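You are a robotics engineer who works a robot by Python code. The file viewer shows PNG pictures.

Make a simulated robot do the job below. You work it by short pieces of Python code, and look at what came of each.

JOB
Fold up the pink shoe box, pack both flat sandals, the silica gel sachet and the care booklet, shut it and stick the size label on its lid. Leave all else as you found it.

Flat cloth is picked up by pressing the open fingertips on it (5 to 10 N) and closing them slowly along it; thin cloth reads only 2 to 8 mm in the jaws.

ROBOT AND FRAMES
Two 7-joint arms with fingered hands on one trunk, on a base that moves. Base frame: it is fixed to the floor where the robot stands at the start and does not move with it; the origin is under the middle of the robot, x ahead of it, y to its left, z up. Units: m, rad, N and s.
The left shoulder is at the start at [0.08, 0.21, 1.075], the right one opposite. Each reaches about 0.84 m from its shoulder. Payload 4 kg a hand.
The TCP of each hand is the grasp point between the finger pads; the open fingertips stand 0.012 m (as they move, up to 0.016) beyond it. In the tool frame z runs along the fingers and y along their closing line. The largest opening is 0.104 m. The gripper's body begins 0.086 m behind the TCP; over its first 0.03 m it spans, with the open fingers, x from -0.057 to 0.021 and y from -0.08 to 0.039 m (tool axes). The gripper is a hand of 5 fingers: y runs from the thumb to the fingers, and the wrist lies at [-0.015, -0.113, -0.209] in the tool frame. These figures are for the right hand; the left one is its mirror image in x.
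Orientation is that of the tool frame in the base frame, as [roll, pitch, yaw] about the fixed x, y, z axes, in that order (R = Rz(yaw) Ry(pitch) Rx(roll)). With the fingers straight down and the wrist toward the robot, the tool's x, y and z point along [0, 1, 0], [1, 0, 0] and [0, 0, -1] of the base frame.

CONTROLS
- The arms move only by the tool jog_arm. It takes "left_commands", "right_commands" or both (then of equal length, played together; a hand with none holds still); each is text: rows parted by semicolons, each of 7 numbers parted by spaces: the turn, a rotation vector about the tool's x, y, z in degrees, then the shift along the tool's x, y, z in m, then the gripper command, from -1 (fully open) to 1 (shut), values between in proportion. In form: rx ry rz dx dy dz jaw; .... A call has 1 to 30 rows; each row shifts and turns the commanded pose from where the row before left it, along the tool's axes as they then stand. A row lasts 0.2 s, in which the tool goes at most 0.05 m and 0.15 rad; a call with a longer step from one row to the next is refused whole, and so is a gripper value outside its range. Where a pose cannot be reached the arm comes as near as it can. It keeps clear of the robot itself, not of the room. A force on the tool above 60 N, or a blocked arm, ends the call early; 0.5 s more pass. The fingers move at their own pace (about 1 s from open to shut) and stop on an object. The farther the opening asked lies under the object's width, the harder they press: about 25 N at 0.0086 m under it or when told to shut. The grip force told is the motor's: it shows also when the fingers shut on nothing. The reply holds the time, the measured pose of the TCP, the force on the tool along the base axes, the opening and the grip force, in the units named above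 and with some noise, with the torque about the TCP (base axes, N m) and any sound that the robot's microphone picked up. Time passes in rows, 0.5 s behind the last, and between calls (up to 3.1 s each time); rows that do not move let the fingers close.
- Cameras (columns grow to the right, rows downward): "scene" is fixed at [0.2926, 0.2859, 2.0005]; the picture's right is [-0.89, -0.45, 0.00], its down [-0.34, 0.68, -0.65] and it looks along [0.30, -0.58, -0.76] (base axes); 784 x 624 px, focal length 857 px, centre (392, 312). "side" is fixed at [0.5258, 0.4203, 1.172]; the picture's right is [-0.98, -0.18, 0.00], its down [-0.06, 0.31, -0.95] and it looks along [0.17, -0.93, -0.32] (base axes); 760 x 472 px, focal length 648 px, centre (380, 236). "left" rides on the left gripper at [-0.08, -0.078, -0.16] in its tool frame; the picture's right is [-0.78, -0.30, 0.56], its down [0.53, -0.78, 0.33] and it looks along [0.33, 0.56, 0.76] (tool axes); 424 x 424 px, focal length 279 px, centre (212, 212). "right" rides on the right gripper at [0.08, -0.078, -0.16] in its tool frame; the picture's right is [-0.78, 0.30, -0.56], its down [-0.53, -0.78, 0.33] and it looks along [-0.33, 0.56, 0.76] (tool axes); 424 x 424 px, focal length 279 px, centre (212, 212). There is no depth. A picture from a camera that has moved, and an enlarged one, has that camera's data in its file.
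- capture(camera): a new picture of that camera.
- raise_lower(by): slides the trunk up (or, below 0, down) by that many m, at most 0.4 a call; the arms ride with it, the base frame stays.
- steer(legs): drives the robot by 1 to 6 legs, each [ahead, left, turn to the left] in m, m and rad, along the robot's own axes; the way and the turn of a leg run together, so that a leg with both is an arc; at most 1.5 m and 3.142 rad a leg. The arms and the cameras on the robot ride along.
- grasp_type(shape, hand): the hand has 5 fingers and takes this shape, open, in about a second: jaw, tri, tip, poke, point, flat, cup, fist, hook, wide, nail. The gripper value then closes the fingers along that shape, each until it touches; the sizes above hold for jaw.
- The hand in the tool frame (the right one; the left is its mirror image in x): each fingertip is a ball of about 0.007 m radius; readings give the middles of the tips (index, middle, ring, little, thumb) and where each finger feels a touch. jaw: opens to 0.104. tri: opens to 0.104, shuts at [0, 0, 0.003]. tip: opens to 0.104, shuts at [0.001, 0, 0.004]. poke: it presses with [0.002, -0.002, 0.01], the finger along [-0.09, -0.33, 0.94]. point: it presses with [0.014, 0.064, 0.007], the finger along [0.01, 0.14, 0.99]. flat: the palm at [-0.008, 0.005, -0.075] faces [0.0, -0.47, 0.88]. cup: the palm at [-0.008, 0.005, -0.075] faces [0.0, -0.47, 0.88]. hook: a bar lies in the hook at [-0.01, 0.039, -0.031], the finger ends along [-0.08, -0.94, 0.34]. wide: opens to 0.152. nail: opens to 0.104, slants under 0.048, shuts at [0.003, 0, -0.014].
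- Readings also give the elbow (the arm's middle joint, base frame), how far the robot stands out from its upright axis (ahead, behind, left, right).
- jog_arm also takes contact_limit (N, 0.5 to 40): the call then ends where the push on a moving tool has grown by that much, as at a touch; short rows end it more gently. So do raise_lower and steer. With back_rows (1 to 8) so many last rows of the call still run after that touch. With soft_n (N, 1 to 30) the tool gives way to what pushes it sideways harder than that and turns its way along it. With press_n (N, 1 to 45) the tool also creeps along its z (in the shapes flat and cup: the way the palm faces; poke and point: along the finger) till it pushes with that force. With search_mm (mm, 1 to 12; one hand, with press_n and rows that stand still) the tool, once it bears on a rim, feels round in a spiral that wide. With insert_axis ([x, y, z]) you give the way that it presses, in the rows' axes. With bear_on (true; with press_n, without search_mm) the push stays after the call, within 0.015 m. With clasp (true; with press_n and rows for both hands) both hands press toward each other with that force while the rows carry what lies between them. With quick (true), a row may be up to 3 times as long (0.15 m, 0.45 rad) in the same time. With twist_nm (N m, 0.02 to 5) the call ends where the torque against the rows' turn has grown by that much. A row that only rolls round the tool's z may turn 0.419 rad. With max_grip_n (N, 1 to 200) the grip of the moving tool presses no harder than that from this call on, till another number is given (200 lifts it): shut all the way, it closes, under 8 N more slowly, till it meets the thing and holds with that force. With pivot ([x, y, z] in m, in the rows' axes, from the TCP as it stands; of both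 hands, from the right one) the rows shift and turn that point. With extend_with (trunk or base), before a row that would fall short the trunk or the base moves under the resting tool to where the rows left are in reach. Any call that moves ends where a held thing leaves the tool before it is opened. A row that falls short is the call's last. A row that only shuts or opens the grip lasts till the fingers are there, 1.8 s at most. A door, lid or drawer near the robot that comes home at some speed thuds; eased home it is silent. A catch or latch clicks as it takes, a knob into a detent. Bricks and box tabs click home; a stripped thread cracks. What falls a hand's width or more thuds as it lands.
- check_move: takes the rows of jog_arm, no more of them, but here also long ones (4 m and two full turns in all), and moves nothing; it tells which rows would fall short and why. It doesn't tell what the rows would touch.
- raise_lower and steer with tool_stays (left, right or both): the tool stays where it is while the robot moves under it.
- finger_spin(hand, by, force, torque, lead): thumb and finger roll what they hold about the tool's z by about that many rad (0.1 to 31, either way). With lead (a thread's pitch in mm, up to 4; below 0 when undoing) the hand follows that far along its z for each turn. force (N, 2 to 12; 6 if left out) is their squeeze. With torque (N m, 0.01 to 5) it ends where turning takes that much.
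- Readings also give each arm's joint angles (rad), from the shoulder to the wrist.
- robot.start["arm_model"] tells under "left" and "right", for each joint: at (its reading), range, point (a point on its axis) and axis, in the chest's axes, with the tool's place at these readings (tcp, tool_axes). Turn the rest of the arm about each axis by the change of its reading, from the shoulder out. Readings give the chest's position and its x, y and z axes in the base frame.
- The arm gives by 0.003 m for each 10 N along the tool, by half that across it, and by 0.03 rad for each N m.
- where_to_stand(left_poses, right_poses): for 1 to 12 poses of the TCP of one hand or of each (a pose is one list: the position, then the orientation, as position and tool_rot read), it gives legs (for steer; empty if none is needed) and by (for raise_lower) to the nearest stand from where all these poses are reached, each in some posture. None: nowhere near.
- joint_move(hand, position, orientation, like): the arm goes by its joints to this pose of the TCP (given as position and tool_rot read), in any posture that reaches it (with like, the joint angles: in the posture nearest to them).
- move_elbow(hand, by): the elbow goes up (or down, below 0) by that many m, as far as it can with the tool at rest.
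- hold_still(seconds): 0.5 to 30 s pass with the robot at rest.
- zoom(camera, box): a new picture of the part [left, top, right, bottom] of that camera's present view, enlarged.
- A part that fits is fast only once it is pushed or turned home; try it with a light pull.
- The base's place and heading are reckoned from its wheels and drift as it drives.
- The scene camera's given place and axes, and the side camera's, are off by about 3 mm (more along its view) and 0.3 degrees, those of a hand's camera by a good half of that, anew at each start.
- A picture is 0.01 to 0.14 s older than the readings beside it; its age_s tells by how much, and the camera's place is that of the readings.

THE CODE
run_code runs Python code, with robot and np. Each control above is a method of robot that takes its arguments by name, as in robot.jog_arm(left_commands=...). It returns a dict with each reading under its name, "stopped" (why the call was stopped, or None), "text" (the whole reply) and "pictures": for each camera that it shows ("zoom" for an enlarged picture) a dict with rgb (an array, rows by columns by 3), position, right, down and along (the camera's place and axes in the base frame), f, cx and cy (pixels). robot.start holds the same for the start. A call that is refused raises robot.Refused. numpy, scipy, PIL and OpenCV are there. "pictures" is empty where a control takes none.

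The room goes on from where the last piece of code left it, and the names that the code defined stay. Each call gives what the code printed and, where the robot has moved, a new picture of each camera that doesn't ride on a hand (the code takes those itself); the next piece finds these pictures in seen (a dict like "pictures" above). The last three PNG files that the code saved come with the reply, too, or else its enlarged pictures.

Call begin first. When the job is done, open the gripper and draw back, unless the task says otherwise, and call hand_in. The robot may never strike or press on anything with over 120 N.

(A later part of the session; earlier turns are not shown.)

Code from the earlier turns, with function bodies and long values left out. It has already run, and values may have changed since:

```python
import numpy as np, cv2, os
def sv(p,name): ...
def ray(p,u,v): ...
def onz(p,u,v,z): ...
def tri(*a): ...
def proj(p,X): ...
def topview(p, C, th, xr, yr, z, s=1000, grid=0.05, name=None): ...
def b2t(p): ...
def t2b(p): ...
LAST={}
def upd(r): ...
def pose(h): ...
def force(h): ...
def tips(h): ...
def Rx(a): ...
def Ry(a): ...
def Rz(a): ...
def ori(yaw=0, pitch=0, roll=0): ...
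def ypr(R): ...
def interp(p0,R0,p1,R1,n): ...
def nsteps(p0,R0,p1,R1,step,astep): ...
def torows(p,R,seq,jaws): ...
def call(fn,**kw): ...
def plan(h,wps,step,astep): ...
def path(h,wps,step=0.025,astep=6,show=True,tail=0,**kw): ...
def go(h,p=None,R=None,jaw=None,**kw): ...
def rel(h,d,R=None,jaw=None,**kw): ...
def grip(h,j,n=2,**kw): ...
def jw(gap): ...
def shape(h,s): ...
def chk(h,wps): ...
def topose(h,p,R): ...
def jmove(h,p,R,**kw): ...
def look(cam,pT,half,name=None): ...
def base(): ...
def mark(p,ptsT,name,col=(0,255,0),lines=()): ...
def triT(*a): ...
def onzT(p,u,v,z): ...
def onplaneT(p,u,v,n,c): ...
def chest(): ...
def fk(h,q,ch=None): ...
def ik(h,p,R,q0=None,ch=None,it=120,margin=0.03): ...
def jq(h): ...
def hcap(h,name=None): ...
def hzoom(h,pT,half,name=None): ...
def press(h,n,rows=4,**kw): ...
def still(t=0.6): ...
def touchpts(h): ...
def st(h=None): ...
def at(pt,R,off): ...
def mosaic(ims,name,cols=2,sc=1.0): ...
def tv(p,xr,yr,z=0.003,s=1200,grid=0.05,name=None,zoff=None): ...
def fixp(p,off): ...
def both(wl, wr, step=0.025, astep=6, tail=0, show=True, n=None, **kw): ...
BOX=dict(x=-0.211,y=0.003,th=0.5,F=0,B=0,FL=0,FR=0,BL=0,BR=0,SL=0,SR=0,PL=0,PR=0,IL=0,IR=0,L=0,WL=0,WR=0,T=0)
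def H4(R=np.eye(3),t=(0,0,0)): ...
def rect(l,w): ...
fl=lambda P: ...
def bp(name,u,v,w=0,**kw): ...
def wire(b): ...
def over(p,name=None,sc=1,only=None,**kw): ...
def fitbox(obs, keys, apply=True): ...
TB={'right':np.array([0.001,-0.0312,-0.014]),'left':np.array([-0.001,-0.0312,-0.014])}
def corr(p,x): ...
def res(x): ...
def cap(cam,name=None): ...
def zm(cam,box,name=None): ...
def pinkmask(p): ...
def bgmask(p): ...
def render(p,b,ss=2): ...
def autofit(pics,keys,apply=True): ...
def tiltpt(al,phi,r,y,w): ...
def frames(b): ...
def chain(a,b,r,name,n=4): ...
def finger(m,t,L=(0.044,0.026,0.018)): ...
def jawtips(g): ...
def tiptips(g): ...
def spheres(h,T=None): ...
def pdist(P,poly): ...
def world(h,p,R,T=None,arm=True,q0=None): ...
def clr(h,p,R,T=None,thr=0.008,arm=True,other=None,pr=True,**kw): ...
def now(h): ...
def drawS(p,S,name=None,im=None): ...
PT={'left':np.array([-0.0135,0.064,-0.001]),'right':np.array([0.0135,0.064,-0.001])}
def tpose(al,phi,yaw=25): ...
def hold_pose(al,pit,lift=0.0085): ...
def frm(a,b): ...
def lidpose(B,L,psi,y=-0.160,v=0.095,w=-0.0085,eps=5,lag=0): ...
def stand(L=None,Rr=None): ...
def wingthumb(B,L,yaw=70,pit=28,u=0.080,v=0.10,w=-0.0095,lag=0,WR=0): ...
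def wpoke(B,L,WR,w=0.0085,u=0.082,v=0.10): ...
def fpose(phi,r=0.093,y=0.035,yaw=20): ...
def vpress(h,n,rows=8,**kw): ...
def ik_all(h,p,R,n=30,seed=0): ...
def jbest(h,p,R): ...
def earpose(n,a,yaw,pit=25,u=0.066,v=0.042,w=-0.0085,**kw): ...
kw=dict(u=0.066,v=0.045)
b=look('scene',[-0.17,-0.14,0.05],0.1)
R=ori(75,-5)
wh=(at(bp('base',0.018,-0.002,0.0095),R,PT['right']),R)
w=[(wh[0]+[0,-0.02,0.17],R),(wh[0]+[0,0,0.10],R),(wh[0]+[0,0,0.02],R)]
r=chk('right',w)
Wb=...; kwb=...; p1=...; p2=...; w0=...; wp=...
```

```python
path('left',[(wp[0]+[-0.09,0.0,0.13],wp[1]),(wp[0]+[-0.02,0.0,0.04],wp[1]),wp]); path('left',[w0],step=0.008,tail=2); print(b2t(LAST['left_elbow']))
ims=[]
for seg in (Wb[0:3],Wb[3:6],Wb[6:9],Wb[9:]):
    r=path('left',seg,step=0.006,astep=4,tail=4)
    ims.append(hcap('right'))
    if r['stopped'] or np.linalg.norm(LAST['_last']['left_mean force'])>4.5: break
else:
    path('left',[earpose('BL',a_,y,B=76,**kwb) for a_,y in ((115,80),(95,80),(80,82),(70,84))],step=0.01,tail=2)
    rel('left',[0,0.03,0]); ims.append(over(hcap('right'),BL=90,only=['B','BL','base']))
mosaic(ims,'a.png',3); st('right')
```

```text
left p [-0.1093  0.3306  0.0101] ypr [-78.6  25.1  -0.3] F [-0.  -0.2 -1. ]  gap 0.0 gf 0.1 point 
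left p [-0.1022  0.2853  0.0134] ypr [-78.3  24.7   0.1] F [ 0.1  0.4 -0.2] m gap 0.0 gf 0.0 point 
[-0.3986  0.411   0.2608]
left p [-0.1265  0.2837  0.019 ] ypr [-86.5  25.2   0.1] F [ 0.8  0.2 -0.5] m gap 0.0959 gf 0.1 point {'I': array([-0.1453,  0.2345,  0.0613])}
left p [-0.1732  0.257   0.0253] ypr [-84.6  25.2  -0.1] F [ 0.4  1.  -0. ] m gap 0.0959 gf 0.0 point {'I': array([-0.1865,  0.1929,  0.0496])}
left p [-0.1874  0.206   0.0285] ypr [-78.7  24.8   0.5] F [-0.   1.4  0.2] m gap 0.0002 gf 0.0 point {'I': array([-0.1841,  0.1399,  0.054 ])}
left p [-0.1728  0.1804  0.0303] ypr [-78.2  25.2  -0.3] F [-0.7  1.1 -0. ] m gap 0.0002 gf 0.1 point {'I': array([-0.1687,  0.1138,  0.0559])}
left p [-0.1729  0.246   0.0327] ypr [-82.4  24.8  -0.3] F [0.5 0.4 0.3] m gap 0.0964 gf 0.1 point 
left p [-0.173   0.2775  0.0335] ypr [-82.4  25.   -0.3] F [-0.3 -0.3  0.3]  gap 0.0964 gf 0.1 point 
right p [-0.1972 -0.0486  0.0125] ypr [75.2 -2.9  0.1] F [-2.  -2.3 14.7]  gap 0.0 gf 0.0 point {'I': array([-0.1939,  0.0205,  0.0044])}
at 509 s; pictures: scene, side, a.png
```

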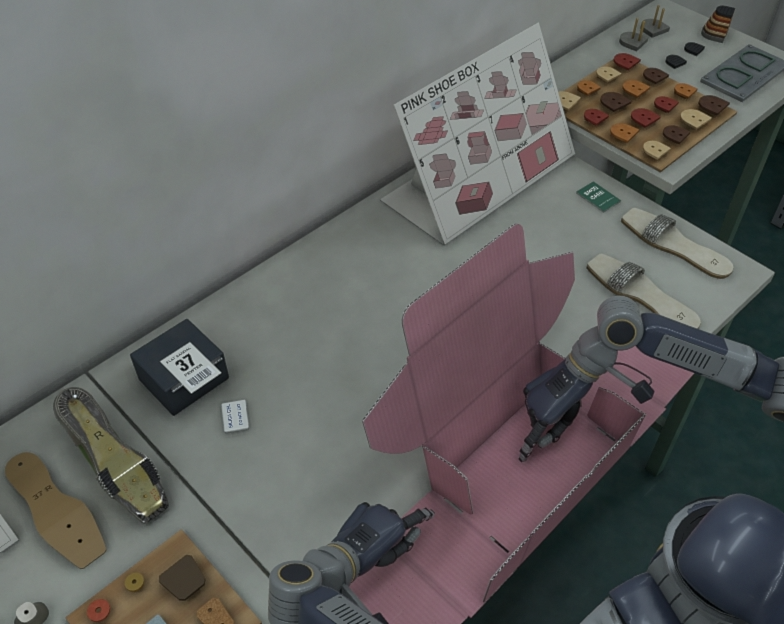

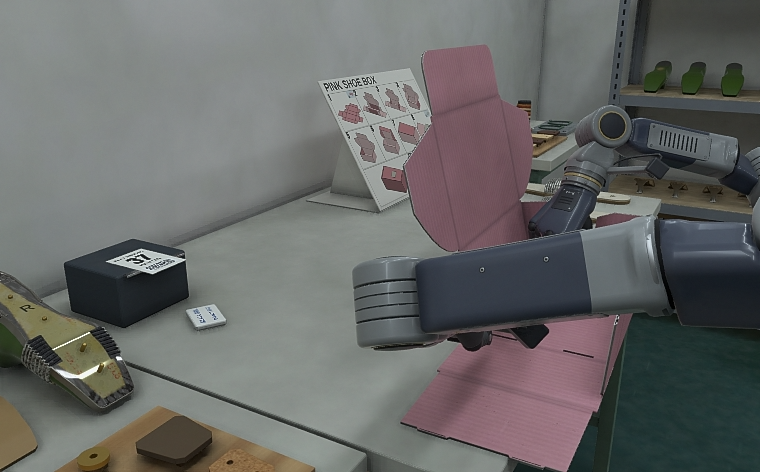

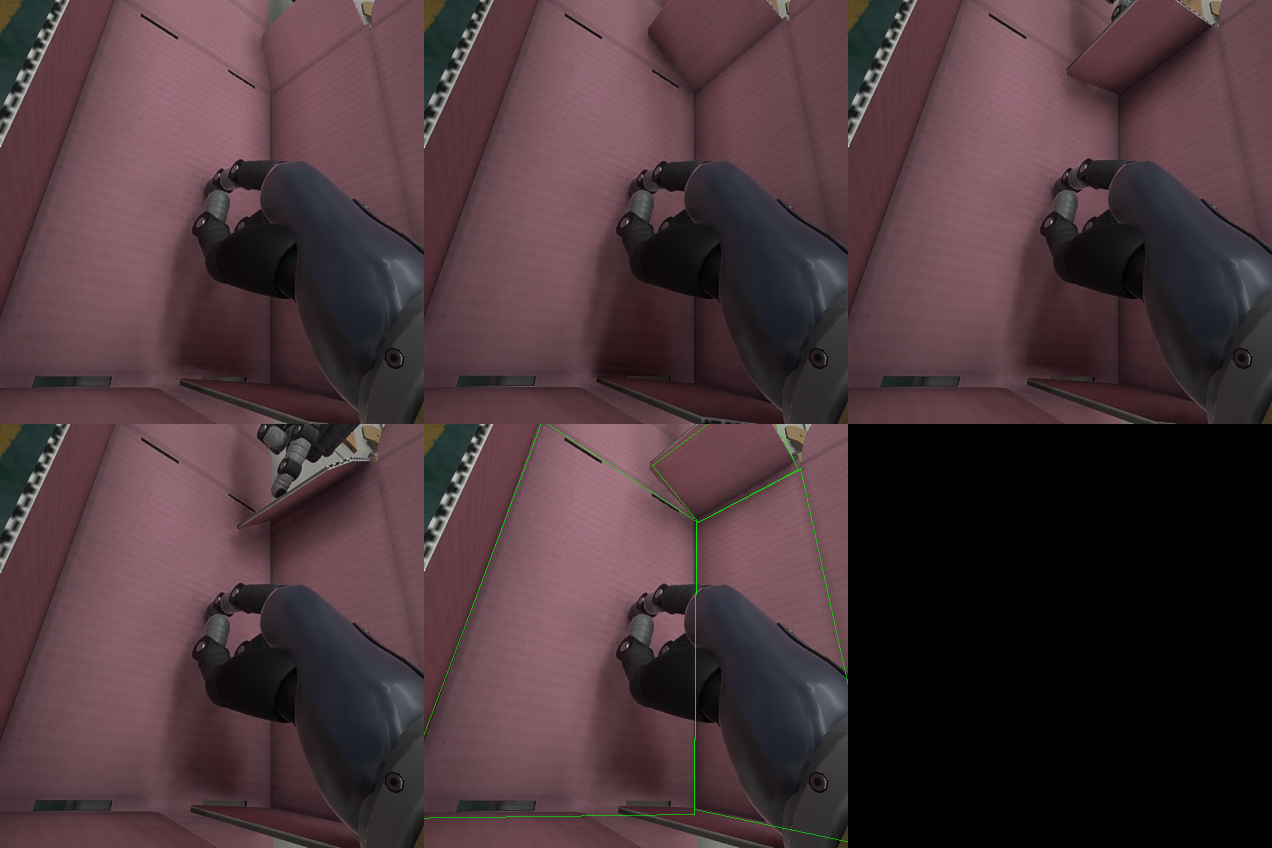

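```python
BOX.update(BL=90,B=76,F=88)
o=now('right')
FS=((0,45),(15,48),(30,52),(45,58),(60,65),(75,72),(90,80),(105,88),(116,92),(126,96))
Wf=[earpose('FL',a,y) for a,y in FS]
for w,(a,y) in zip(Wf,FS): clr('left',*w,'point',other=o,FL=a)
w0=earpose('FL',0,45,w=-0.03)
pre=[(np.array([-0.20,0.33,0.06]),ori(-75,25)),(np.array([-0.36,0.36,0.06]),w0[1]),w0]
r=chk('left',pre+Wf)
if 'every row' in r['text']:
    path('left',pre); print(jq('left'),b2t(LAST['left_elbow']))
    ims=[]
    for seg in (Wf[0:3],Wf[3:6],Wf[6:8],Wf[8:]):
        r=path('left',seg,step=0.006,astep=4,tail=4)
        if r['stopped'] or np.linalg.norm(LAST['_last']['left_mean force'])>4.5: break
    else:
        path('left',[earpose('FL',a,y) for a,y in ((105,88),(90,80),(70,75))],step=0.01,tail=2)
        rel('left',[0,0.04,0.02])
    BOX['FL']=89
    mosaic([over(hcap('right'),sc=1.47,only=['F','FL','BL','base']),over(look('scene',[-0.22,0.15,0.05],0.1),only=['F','FL','BL','B','base'])],'a.png'); st('right')
```

```text
l [-0.353  0.269  0.015] [-43.4  25.    0. ] I3/FL:-0 I2/FL:5 IK!0.078
l [-0.333  0.271  0.016] [-46.4  25.   -0. ] I3/FL:-0 I2/FL:7 IK!0.070
l [-0.312  0.269  0.016] [-50.4  25.    0. ] I3/FL:-0 I2/FL:8 IK!0.004
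l [-0.291  0.263  0.017] [-56.4  25.   -0. ] I3/FL:0
l [-0.272  0.253  0.017] [-63.4  25.    0. ] I3/FL:0
l [-0.256  0.239  0.018] [-70.4  25.    0. ] I3/FL:-0
l [-0.242  0.223  0.018] [-78.4  25.    0. ] I3/FL:-0
l [-0.234  0.205  0.018] [-86.4  25.    0. ] I3/FL:0
l [-0.232  0.192  0.018] [-90.4  25.    0. ] I3/FL:-0
l [-0.233  0.18   0.018] [-94.4  25.    0. ] I3/FL:0
left hand would fall short: row 5, 6, 8 (row 5: joint 1, 5 at its end (1 is at the shoulder); short by 0.007 m and 0.017 rad; another posture of the arm reaches the last pose; with extend_with the robot looks for a place from which the rows are in reach)
left fingertips at the last pose, as now bent (base frame): [[0.416, -0.349, 0.822], [0.473, -0.279, 0.845], [0.489, -0.281, 0.849], [0.5, -0.284, 0.852], [0.428, -0.312, 0.833]]
at 509 s; pictures: scene, side
```

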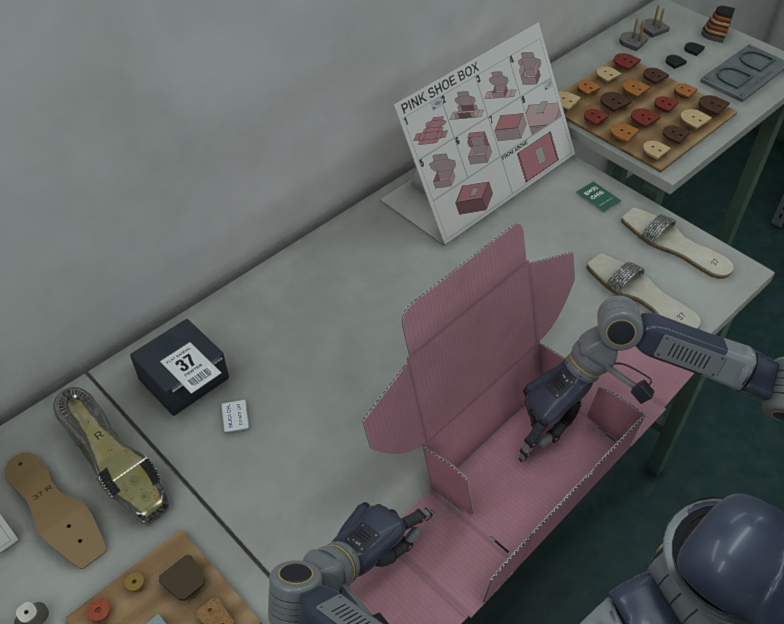

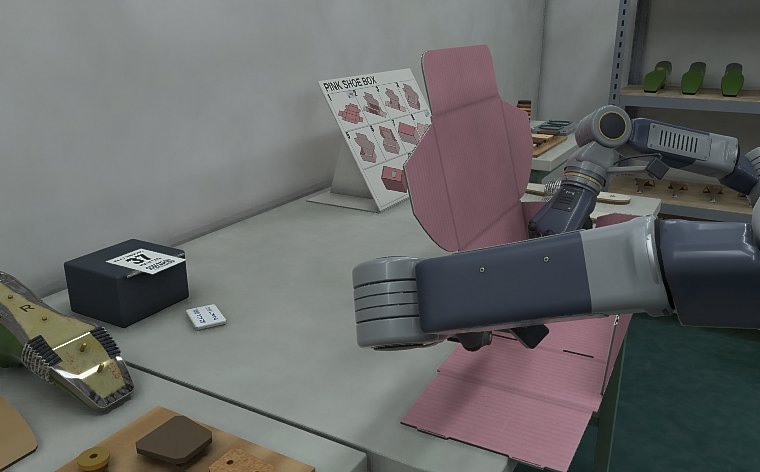

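```python
rel('left',[0,0.05,0.03])
call('steer',legs=[[-0.09,0.03,0]],tool_stays='both'); st(); print(base())
r=chk('left',pre+Wf)
if 'every row' in r['text']:
    path('left',pre); print(jq('left'),b2t(LAST['left_elbow']))
    for seg in (Wf[0:3],Wf[3:6],Wf[6:8],Wf[8:]):
        r=path('left',seg,step=0.006,astep=4,tail=4)
        if r['stopped'] or np.linalg.norm(LAST['_last']['left_mean force'])>4.5: break
    else:
        path('left',[earpose('FL',a,y) for a,y in ((105,88),(90,80),(70,75))],step=0.01,tail=2)
        rel('left',[0,0.04,0.02])
    BOX['FL']=89
    mosaic([over(hcap('right'),sc=1.47,only=['F','FL','BL','base']),over(look('scene',[-0.22,0.15,0.05],0.1),only=['F','FL','BL','B','base'])],'a.png'); st('right')
```

```text
left p [-0.1736  0.3273  0.0631] ypr [-82.4  24.8  -0.3] F [ 0.6 -0.1  0. ]  gap 0.0964 gf 0.0 point 
left p [-0.1746  0.3289  0.062 ] ypr [-82.4  24.8  -0.3] F [ 0.9 -0.   0.4]  gap 0.0964 gf 0.1 point 
right p [-0.1978 -0.049   0.0112] ypr [75.4 -2.8  0.1] F [-3.2 -2.3 14.8]  gap 0.0962 gf 0.0 point {'I': array([-0.1953,  0.0212,  0.0022])}
(array([-0.7159,  0.018 ]), np.float64(0.13817035999420252), 1.1931)
every row is in reach
left fingertips at the last pose, as now bent (base frame): [[0.416, -0.349, 0.824], [0.473, -0.279, 0.848], [0.489, -0.281, 0.851], [0.501, -0.284, 0.854], [0.429, -0.311, 0.835]]
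left p [-0.3761  0.2671  0.0139] ypr [-43.7  24.8   0.2] F [0.2 0.2 0.2]  gap 0.0964 gf 0.0 point 
[ 1.862  1.211 -2.4    1.824  2.693 -0.372 -2.032] [-0.7317  0.4969  0.3167]
left p [-0.31    0.2701  0.0181] ypr [-49.9  25.2  -0.3] F [-1.3  0.6 -0.4] m gap 0.0 gf 0.1 point {'I': array([-0.2755,  0.2135,  0.0441])}
left p [-0.2575  0.238   0.0183] ypr [-70.8  25.    0. ] F [-0.5  1.   0.4] m gap 0.096 gf 0.1 point {'I': array([-0.2458,  0.1744,  0.0424])}
left p [-0.2338  0.2059  0.0183] ypr [-86.1  25.1   0.3] F [-0.1  1.  -0.4] m gap 0.096 gf 0.0 point {'I': array([-0.2473,  0.1406,  0.0428])}
left p [-0.2325  0.1798  0.0168] ypr [-94.5  24.9   0. ] F [0.3 1.1 0.3] m gap 0.096 gf 0.0 point {'I': array([-0.2554,  0.1183,  0.0406])}
left p [-0.2548  0.2432  0.0156] ypr [-73.6  25.   -0.2] F [-0.3 -0.   0.1] m gap 0.096 gf 0.0 point 
left p [-0.2555  0.2851  0.0369] ypr [-73.6  25.   -0.2] F [-0.   0.6  0.1]  gap 0.096 gf 0.0 point 
right p [-0.1956 -0.0486  0.0109] ypr [75.2 -2.7 -0.2] F [-1.8 -1.6 15.6]  gap 0.0963 gf 0.0 point {'I': array([-0.1938,  0.0214,  0.0017])}
at 531 s; pictures: scene, side, a.png
```

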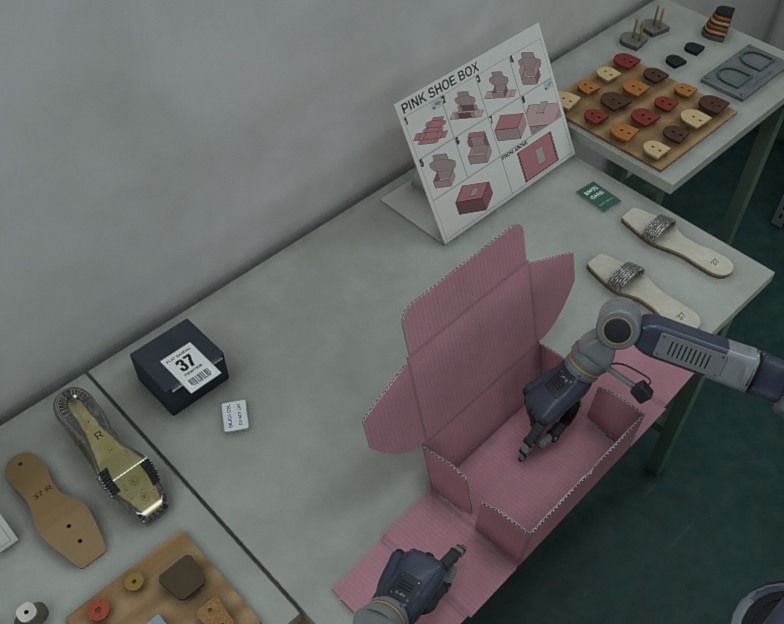

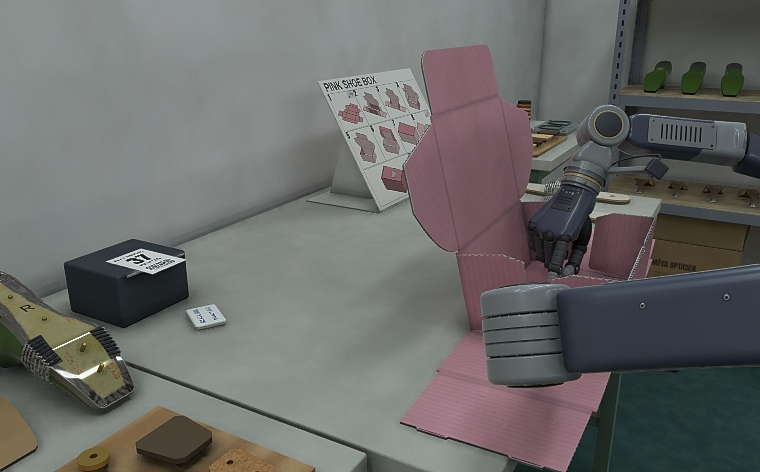

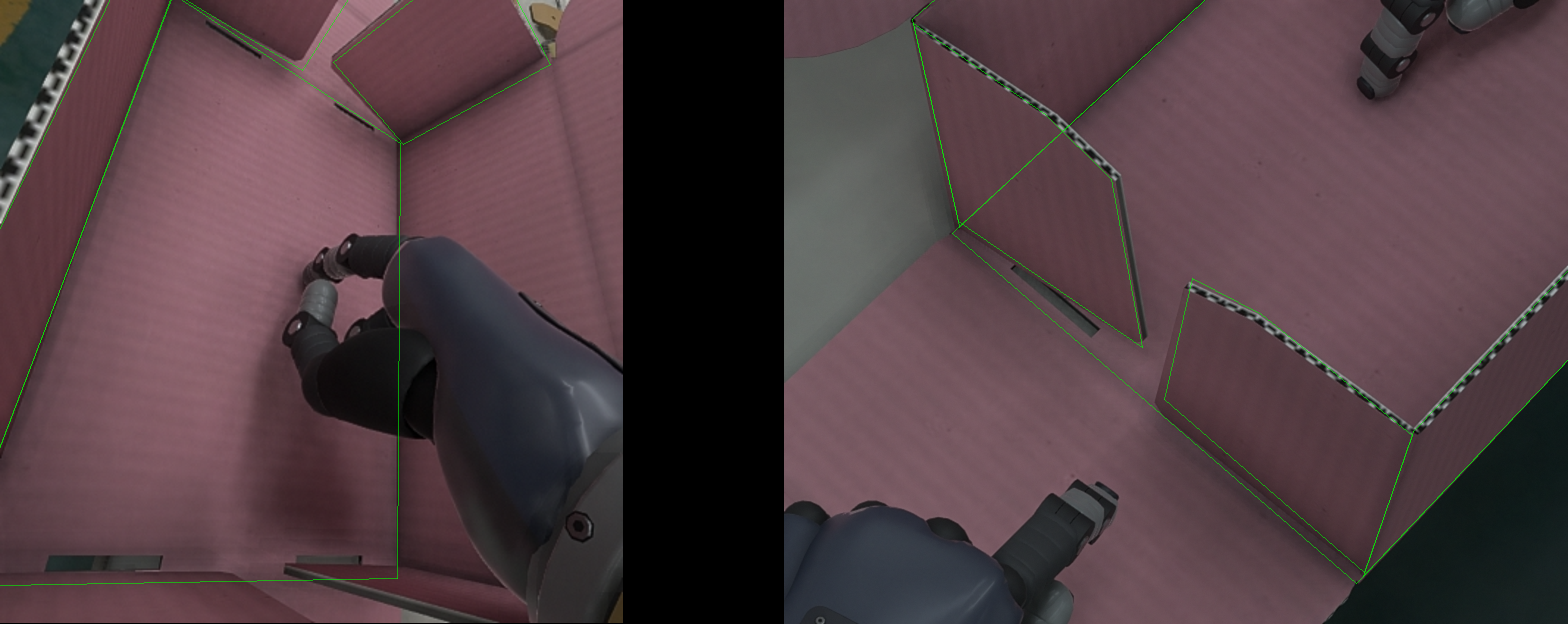

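```python
rel('left',[0.03,0.03,0.03])
call('steer',legs=[[0.085,0.0,0]],tool_stays='both'); st(); print(base())
p1=cap('scene');p2=cap('side'); autofit([p1,p2],['x','y','th','B'])
def bpush(B,v=0.122,u=0.055,w=-0.0085,yaw=-90):
    R=Rz(BOX['th'])@ori(yaw,35); return (at(bp('B',u,v,w,B=B),R,PT['left']),R)
w0=bpush(BOX['B'],w=-0.017); wp=bpush(BOX['B'],v=0.19,w=-0.017)
o=now('right')
for w in (wp,w0): clr('left',*w,'point',thr=0.015,other=o)
for B in (80,88): clr('left',*bpush(B),'point',thr=0.015,other=o,B=B)
chk('left',[(wp[0]+[-0.05,0.03,0.01],wp[1]),wp,w0,bpush(80),bpush(88)])
```

```text
left p [-0.2234  0.3155  0.0667] ypr [-73.6  25.   -0.2] F [-0.5  0.6  0.4]  gap 0.096 gf 0.0 point 
left p [-0.2239  0.3147  0.0658] ypr [-73.6  25.   -0.2] F [0.  1.5 0.4]  gap 0.096 gf 0.1 point 
right p [-0.1953 -0.049   0.0105] ypr [75.  -2.5 -0.1] F [-1.8 -2.3 16.7]  gap 0.0 gf 0.1 point {'I': array([-0.1936,  0.0198,  0.0033])}
(array([-0.6275,  0.0152]), np.float64(-0.14830853757120935), 1.1914)
{'x': -0.2151, 'y': 0.0166, 'th': 1.625, 'B': 76.75} 4786
l [-0.091  0.262  0.014] [-88.4  35.    0. ]  IK!0.003
l [-0.089  0.194  0.014] [-88.4  35.    0. ] I2/B:6 I2/BL:6 I3/B:7 I3/BL:8 I1/BL:11 I1/B:11 T3/BL:15 T3/B:15
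l [-0.1    0.194  0.017] [-88.4  35.    0. ] I2/B:-2 I3/B:-1 I2/BL:-0 I3/BL:1 I1/B:8 I1/BL:8 T3/B:13 T3/BL:13
l [-0.108  0.194  0.019] [-88.4  35.    0. ] I2/B:-0 I3/B:-0 I2/BL:1 I3/BL:2 I1/BL:9 I1/B:9 T3/BL:13 T3/B:13
every row is in reach
left fingertips at the last pose, as now bent (base frame): [[0.546, -0.376, 0.835], [0.596, -0.298, 0.843], [0.612, -0.297, 0.845], [0.624, -0.299, 0.848], [0.555, -0.336, 0.839]]
at 534 s; pictures: scene, side
```

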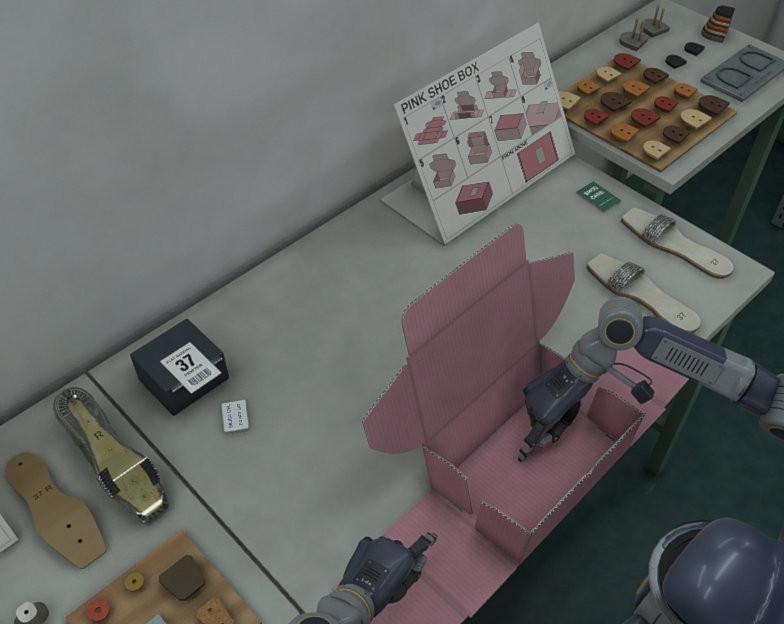

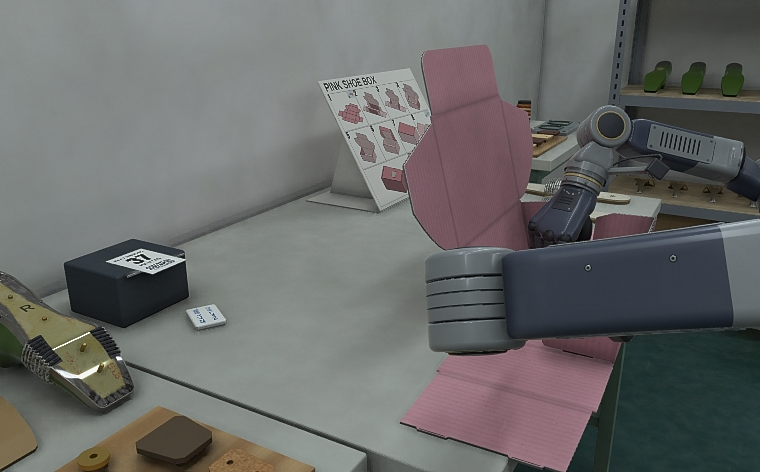

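```python
path('left',[(wp[0]+[-0.05,0.03,0.01],wp[1]),wp]); path('left',[w0],step=0.008)
for B in (82,87):
    path('left',[bpush(B)],step=0.003,tail=3)
    p1=cap('scene');p2=cap('side'); BOX['B']=B; autofit([p1,p2],['B','L'])
path('left',[bpush(84,w=-0.017)],step=0.003,tail=2)
p1=cap('scene');p2=cap('side'); autofit([p1,p2],['B','L'])
```

```text
left p [-0.0925  0.2614  0.0166] ypr [-88.1  34.9  -0.1] F [0.1 0.3 0.2]  gap 0.096 gf 0.1 point 
left p [-0.0865  0.1942  0.0103] ypr [-88.8  35.2   0.2] F [0.1 0.9 0.1]  gap 0.096 gf 0.0 point 
left p [-0.1027  0.1929  0.0169] ypr [-88.   34.9  -0.3] F [ 0.3  0.  -0.3] m gap 0.096 gf 0.1 point {'I': array([-0.1215,  0.1631,  0.0736])}
{'B': 84.0, 'L': -2.25} 5925
left p [-0.1072  0.1933  0.0187] ypr [-88.6  35.2   0.1] F [ 0.2  0.  -0.2] m gap 0.096 gf 0.0 point 
{'B': 85.5, 'L': 2.25} 6439
left p [-0.095   0.1951  0.0165] ypr [-88.5  35.    0.6] F [0.6 0.3 0.1] m gap 0.0004 gf 0.1 point 
{'B': 84.25, 'L': -1.5} 6445
at 543 s; pictures: scene, side
```

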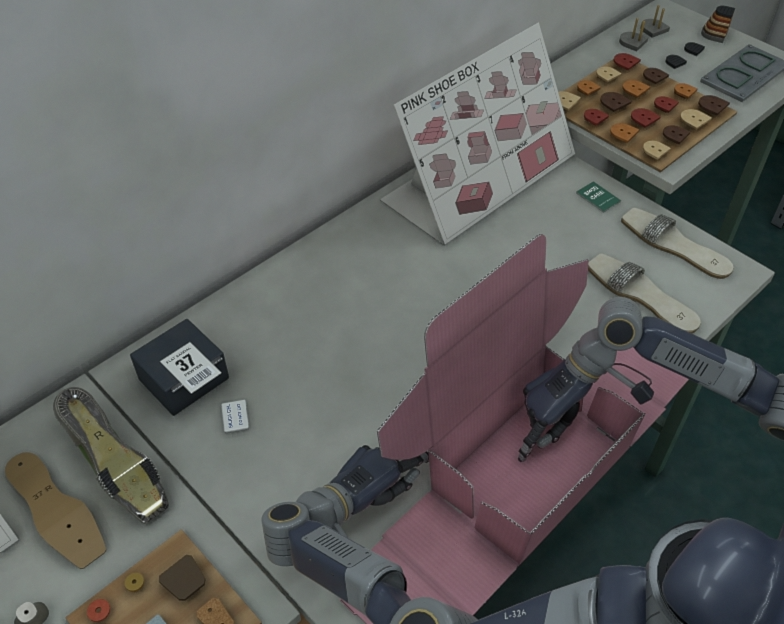

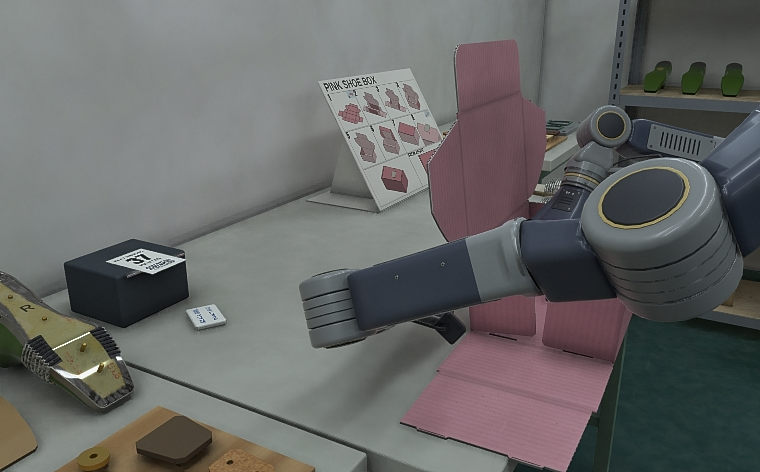

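```python
path('left',[bpush(91)],step=0.003,tail=4)
p1=cap('scene');p2=cap('side'); BOX.update(B=90,L=1); autofit([p1,p2],['B','L'])
path('left',[bpush(84,w=-0.017)],step=0.003,tail=2)
path('left',[bpush(84,v=0.2,w=-0.017)],step=0.012); rel('left',[-0.08,0.06,0.04])
p1=cap('scene');p2=cap('side'); BOX.update(B=86,L=0); autofit([p1,p2],['B','L'])
mosaic([over(hcap('right'),sc=1.47,only=['F','FL','BL','base','B']),over(look('scene',[-0.22,0.15,0.05],0.1),only=['F','FL','BL','B','base'])],'a.png')
```

```text
left p [-0.1106  0.1941  0.0191] ypr [-88.4  34.9  -0.3] F [ 1.  -0.3  0. ] m gap 0.0959 gf 0.1 point {'I': array([-0.1303,  0.1569,  0.068 ])}
{'B': 88.5, 'L': 1.5} 6200
left p [-0.0948  0.1935  0.0183] ypr [-88.5  34.9  -0.2] F [-0.2 -0.2 -0.1] m gap 0.0001 gf 0.0 point 
left p [-0.0986  0.2741  0.0164] ypr [-87.9  34.9  -0.1] F [-0.4  0.8 -0.4]  gap 0.0001 gf 0.1 point 
left p [-0.1802  0.3318  0.0551] ypr [-88.   34.9  -0.1] F [ 0.5  0.2 -0.2]  gap 0.0001 gf 0.1 point 
{'B': 90.0, 'L': -10.25} 6252
at 551 s; pictures: scene, side, a.png
```

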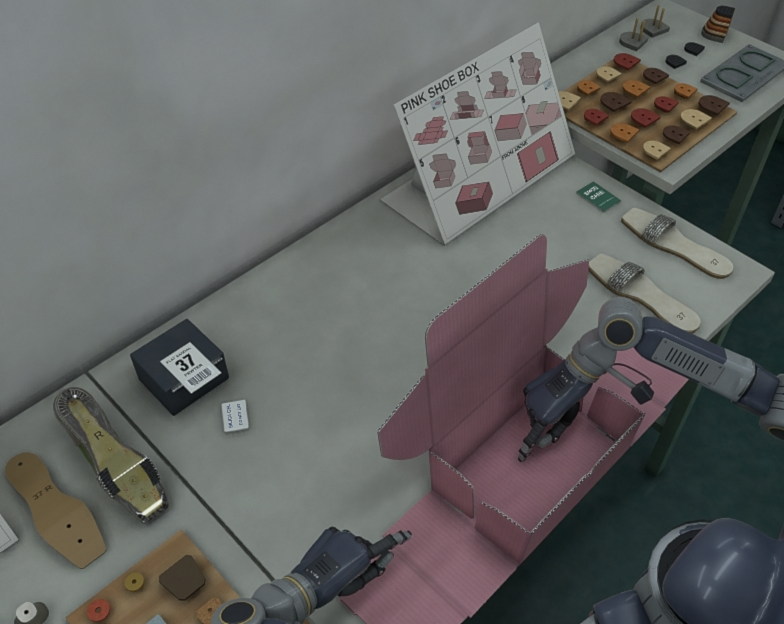

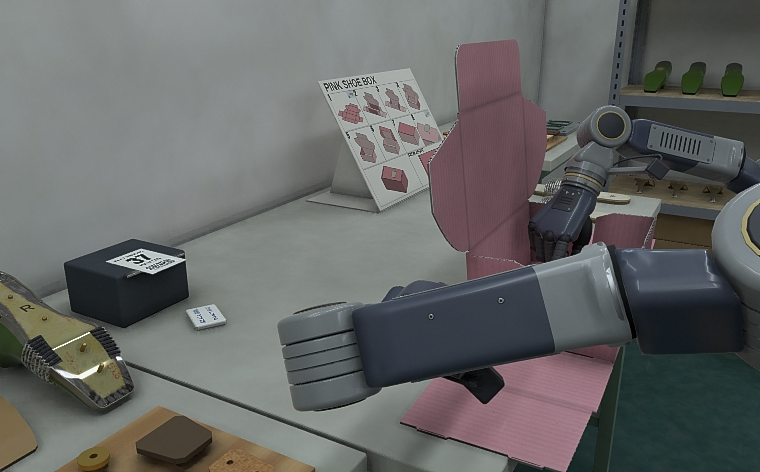

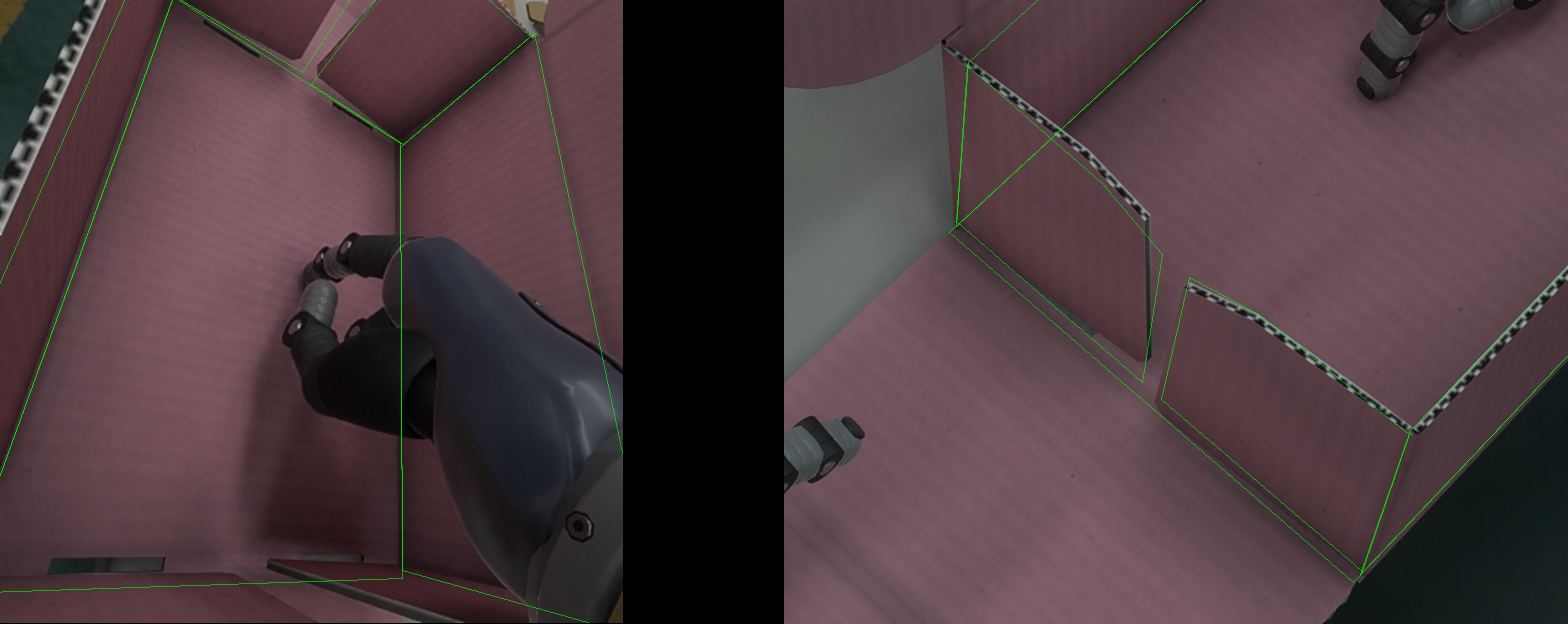

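```python
BOX.update(B=83.5,L=-0.5)
rel('left',[-0.06,0,0.04]); shape('left','nail'); grip('left',jw(0.046)); print(LAST['left_fingertips'])
def sidethumb(s,th,fold,u=0.091,xb=-0.060,w=-0.0095,pit=None,yaw=85):
    h='left' if s=='L' else 'right'; sg=1 if s=='L' else -1
    if pit is None: pit=float(np.interp(th+fold,[0,20,70,110,160],[30,25,0,0,-8]))
    R=Rz(BOX['th'])@ori(-sg*yaw,pit)
    return (at(bp('I'+s,u,-sg*xb,w,**{'S'+s:th,'P'+s:fold/2,'I'+s:fold/2}),R,TB[h]),R)
SS=((0,0),(5,4),(12,10),(22,12),(35,12),(48,12),(60,12),(72,12),(82,12),(90,14),(90,30),(90,45),(90,60))
o=now('right')
Ws=[sidethumb('L',*a) for a in SS]
for w,(a,f) in zip(Ws,SS): clr('left',*w,'nail',other=o,SL=a,PL=f/2,IL=f/2,thr=0.012)
w0=sidethumb('L',0,0,w=-0.0135); wp=sidethumb('L',0,0,u=0.126,w=-0.0135)
for w in (wp,w0): clr('left',*w,'nail',thr=0.02)
chk('left',[(wp[0]+[0,0,0.05],wp[1]),wp,w0]+Ws)
```

```text
left p [-0.2382  0.3325  0.0959] ypr [-88.   34.9   0. ] F [-0.9 -0.  -0.3]  gap 0.0001 gf 0.0 point 
left p [-0.2382  0.3325  0.0959] ypr [-88.   34.9  -0.1] F [ 0.1  0.  -0.2] m gap 0.0458 gf 0.0 nail 
[[-0.0008, 0.03, -0.0133], [0.0091, -0.0035, -0.0467], [0.025, -0.0064, -0.0547], [0.0358, -0.0076, -0.0625], [-0.0013, -0.0305, -0.015]]
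l [-0.28   0.33  -0.005] [-83.4  30.   -0. ] T3/IL:-0 T2/IL:7
l [-0.28   0.329  0.019] [-83.4  27.7   0. ] T3/IL:-0 T2/IL:9
l [-0.28   0.324  0.051] [-83.4  24.    0. ] T3/IL:-0 T2/IL:11
l [-0.28   0.311  0.084] [-83.4  18.   -0. ] T3/IL:-0
l [-0.279  0.287  0.12 ] [-83.4  11.5   0. ] T3/IL:-0
l [-0.278  0.256  0.15 ] [-83.4   5.    0. ] T3/IL:-0
l [-0.277  0.221  0.17 ] [-83.4  -0.    0. ] T3/IL:-0 R2/IL:12
l [-0.276  0.181  0.186] [-83.4  -0.    0. ] T3/IL:-0 R2/IL:10 R3/IL:11
l [-0.275  0.146  0.192] [-83.4  -0.    0. ] T3/IL:-0 R2/IL:9 R3/IL:10
l [-0.274  0.114  0.192] [-83.4  -0.    0. ] T3/IL:-0 R2/IL:9 R3/IL:10
l [-0.273  0.089  0.184] [-83.4  -1.6   0. ] T3/IL:-0 R2/IL:10 R3/IL:11
l [-0.273  0.068  0.17 ] [-83.4  -4.    0. ] T3/IL:-0
l [-0.273  0.052  0.151] [-83.4  -6.4  -0. ] T3/IL:-0
l [-0.281  0.365 -0.009] [-83.4  30.   -0. ] I3/IL:8 M2/IL:10 M3/IL:11 R2/table:14 R2/IL:14 R3/table:15 R3/IL:15 T3/IL:16 M2/table:17 T3/table:18
l [-0.28   0.33  -0.009] [-83.4  30.   -0. ] T3/IL:4 I3/IL:8 T2/IL:10 M2/IL:10 R2/IL:11 M3/IL:11 R3/IL:12 R2/table:14 R3/table:15 L2/IL:17
every row is in reach
left fingertips at the last pose, as now bent (base frame): [[0.363, -0.441, 0.942], [0.379, -0.414, 0.979], [0.395, -0.415, 0.987], [0.406, -0.418, 0.994], [0.376, -0.383, 0.95]]
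at 555 s; pictures: scene, side
```

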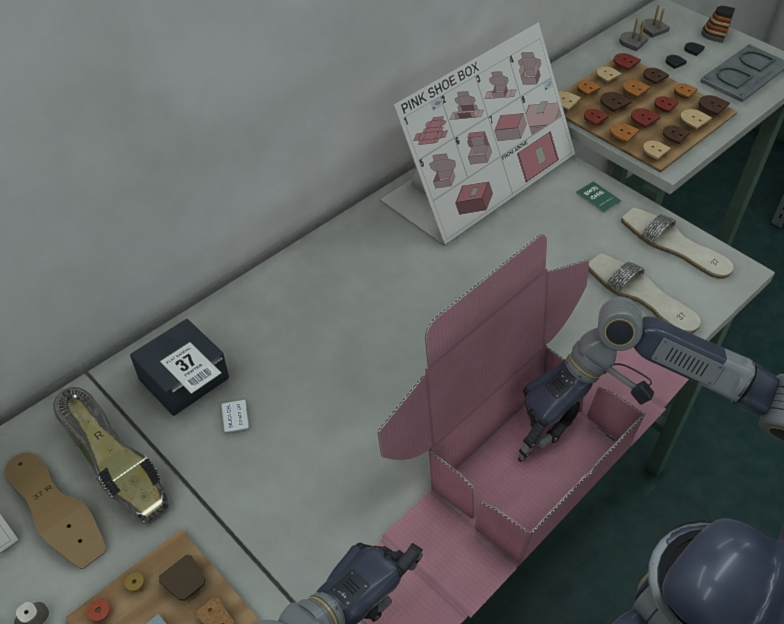

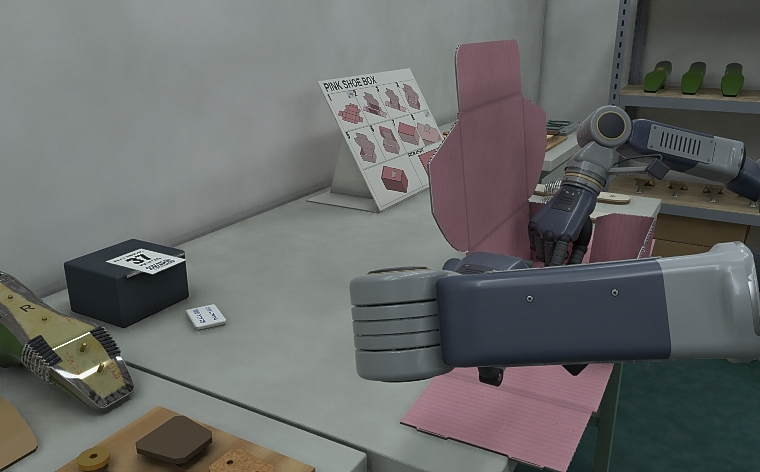

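```python
path('left',[(wp[0]+[0,0,0.05],wp[1])]); a=hcap('left')
over(a,'a.png',sc=2); tv(a,(-0.36,-0.1),(0.15,0.45),s=2500,grid=0.02,name='b.png')
print(bp('IL',0.104,0.082),bp('SL',0.107,0.089))
```

```text
left p [-0.2806  0.3648  0.0413] ypr [-83.6  30.    0. ] F [-0.4  0.7 -0.6]  gap 0.0457 gf 0.1 nail 
[-0.3073  0.3756  0.0015] [-0.3112  0.2645  0.0015]
at 556 s; pictures: scene, side, a.png, b.png
```

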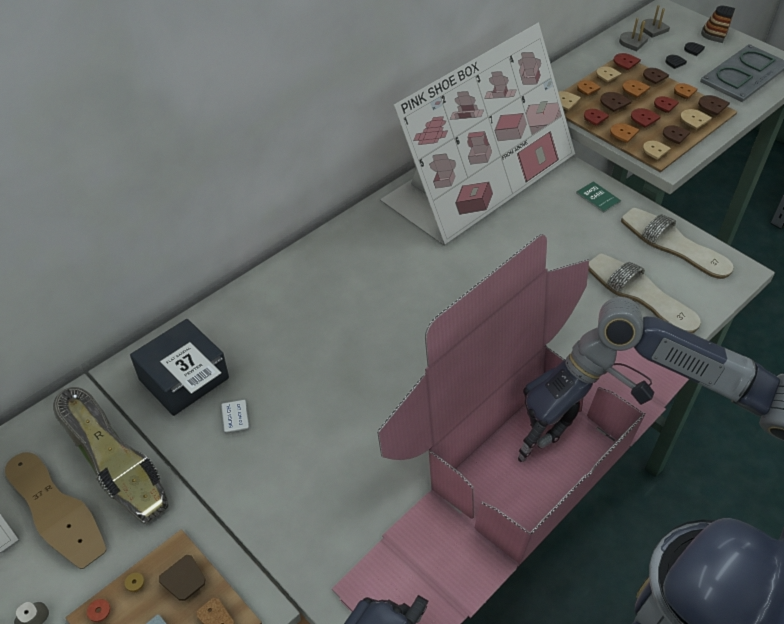

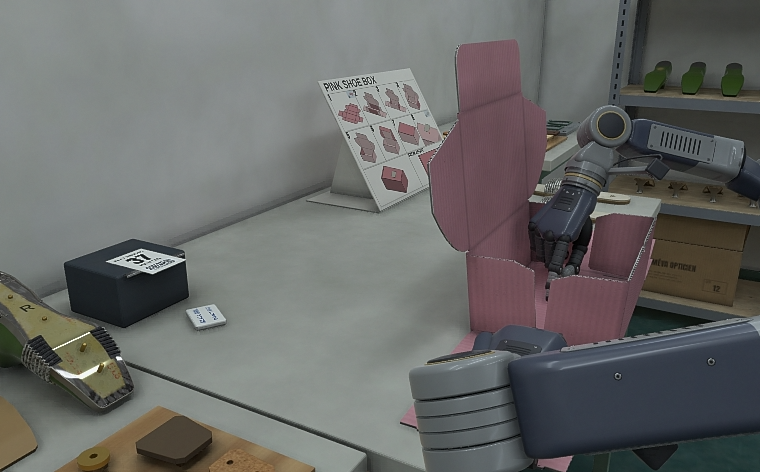

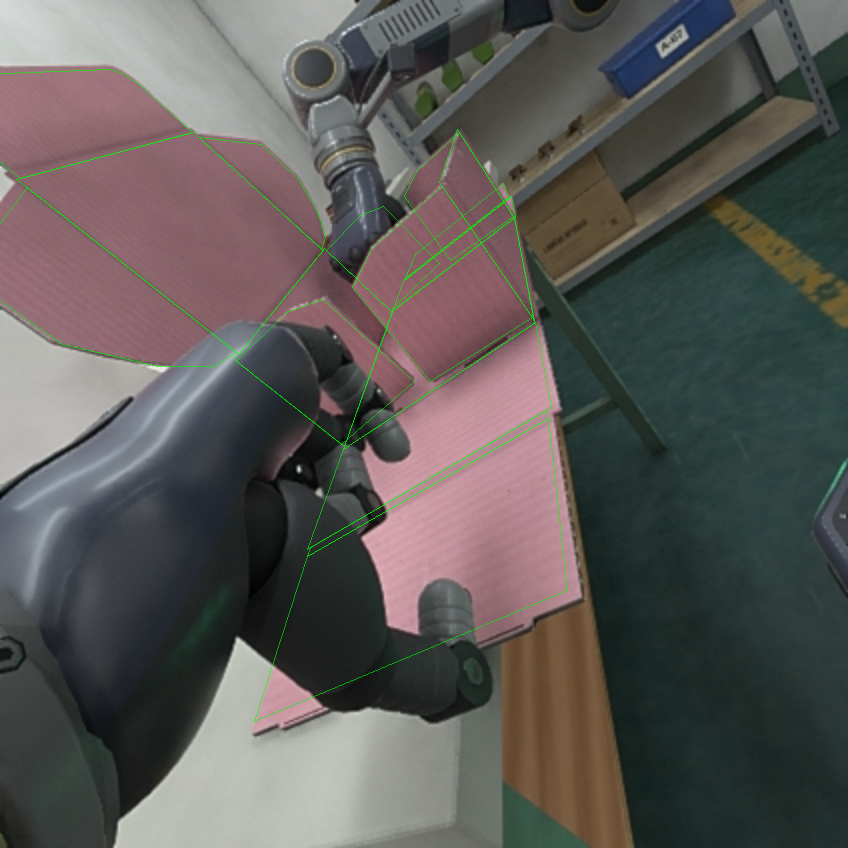

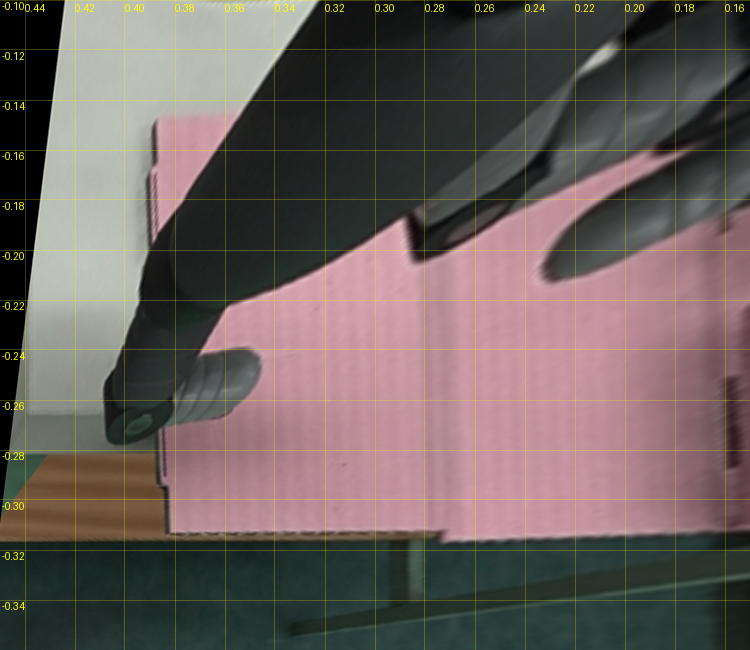

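```python
d=np.array([-0.005,0.005,0.001])
path('left',[(wp[0]+d,wp[1])],step=0.01,contact_limit=4); path('left',[(w0[0]+d,w0[1])],step=0.006,tail=2)
Wd=[(w[0]+d*max(0,1-a/70),w[1]) for w,(a,f) in zip(Ws,SS)]
ims=[]
for seg in (Wd[0:3],Wd[3:5],Wd[5:7],Wd[7:9]):
    r=path('left',seg,step=0.008,astep=4,tail=4)
    ims.append(look('scene',[-0.22,0.2,0.08],0.15))
    if r['stopped'] or np.linalg.norm(LAST['_last']['left_mean force'])>4 or not touchpts('left'): break
mosaic(ims,'a.png',2,0.8); st('right')
```

```text
left p [-0.2878  0.3679 -0.0075] ypr [-83.6  30.    0. ] F [-0.  -0.2  1.1]  gap 0.0457 gf 0.1 nail 
left p [-0.2857  0.3345 -0.0078] ypr [-82.9  30.1  -0.1] F [-0.3 -0.  -0.4] m gap 0.0457 gf 0.0 nail 
left p [-0.2837  0.3288  0.0526] ypr [-83.7  24.1   0.4] F [-0.1  0.1 -0.5] m gap 0.046 gf 0.0 nail {'T': array([-0.2885,  0.36  ,  0.0597])}
left p [-0.2799  0.2889  0.119 ] ypr [-83.3  11.3   0. ] F [ 0.2  0.4 -0.7] m gap 0.0459 gf 0.0 nail {'T': array([-0.2846,  0.3166,  0.1315])}
left p [-0.2792  0.2215  0.1704] ypr [-83.4   0.4  -0.1] F [-0.2  0.4 -0.1] m gap 0.046 gf 0.1 nail {'T': array([-0.2842,  0.2458,  0.1868])}
left p [-0.2743  0.1465  0.1933] ypr [-83.3  -0.4   0. ] F [-0.2  0.4  0. ] m gap 0.0454 gf 0.0 nail {'T': array([-0.2769,  0.1696,  0.2074])}
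right p [-0.1968 -0.0489  0.0121] ypr [74.8 -2.6 -0.2] F [ 0.1 -0.2 15.7] m gap 0.096 gf 0.0 point {'I': array([-0.1942,  0.0204,  0.0036])}
at 573 s; pictures: scene, side, a.png
```

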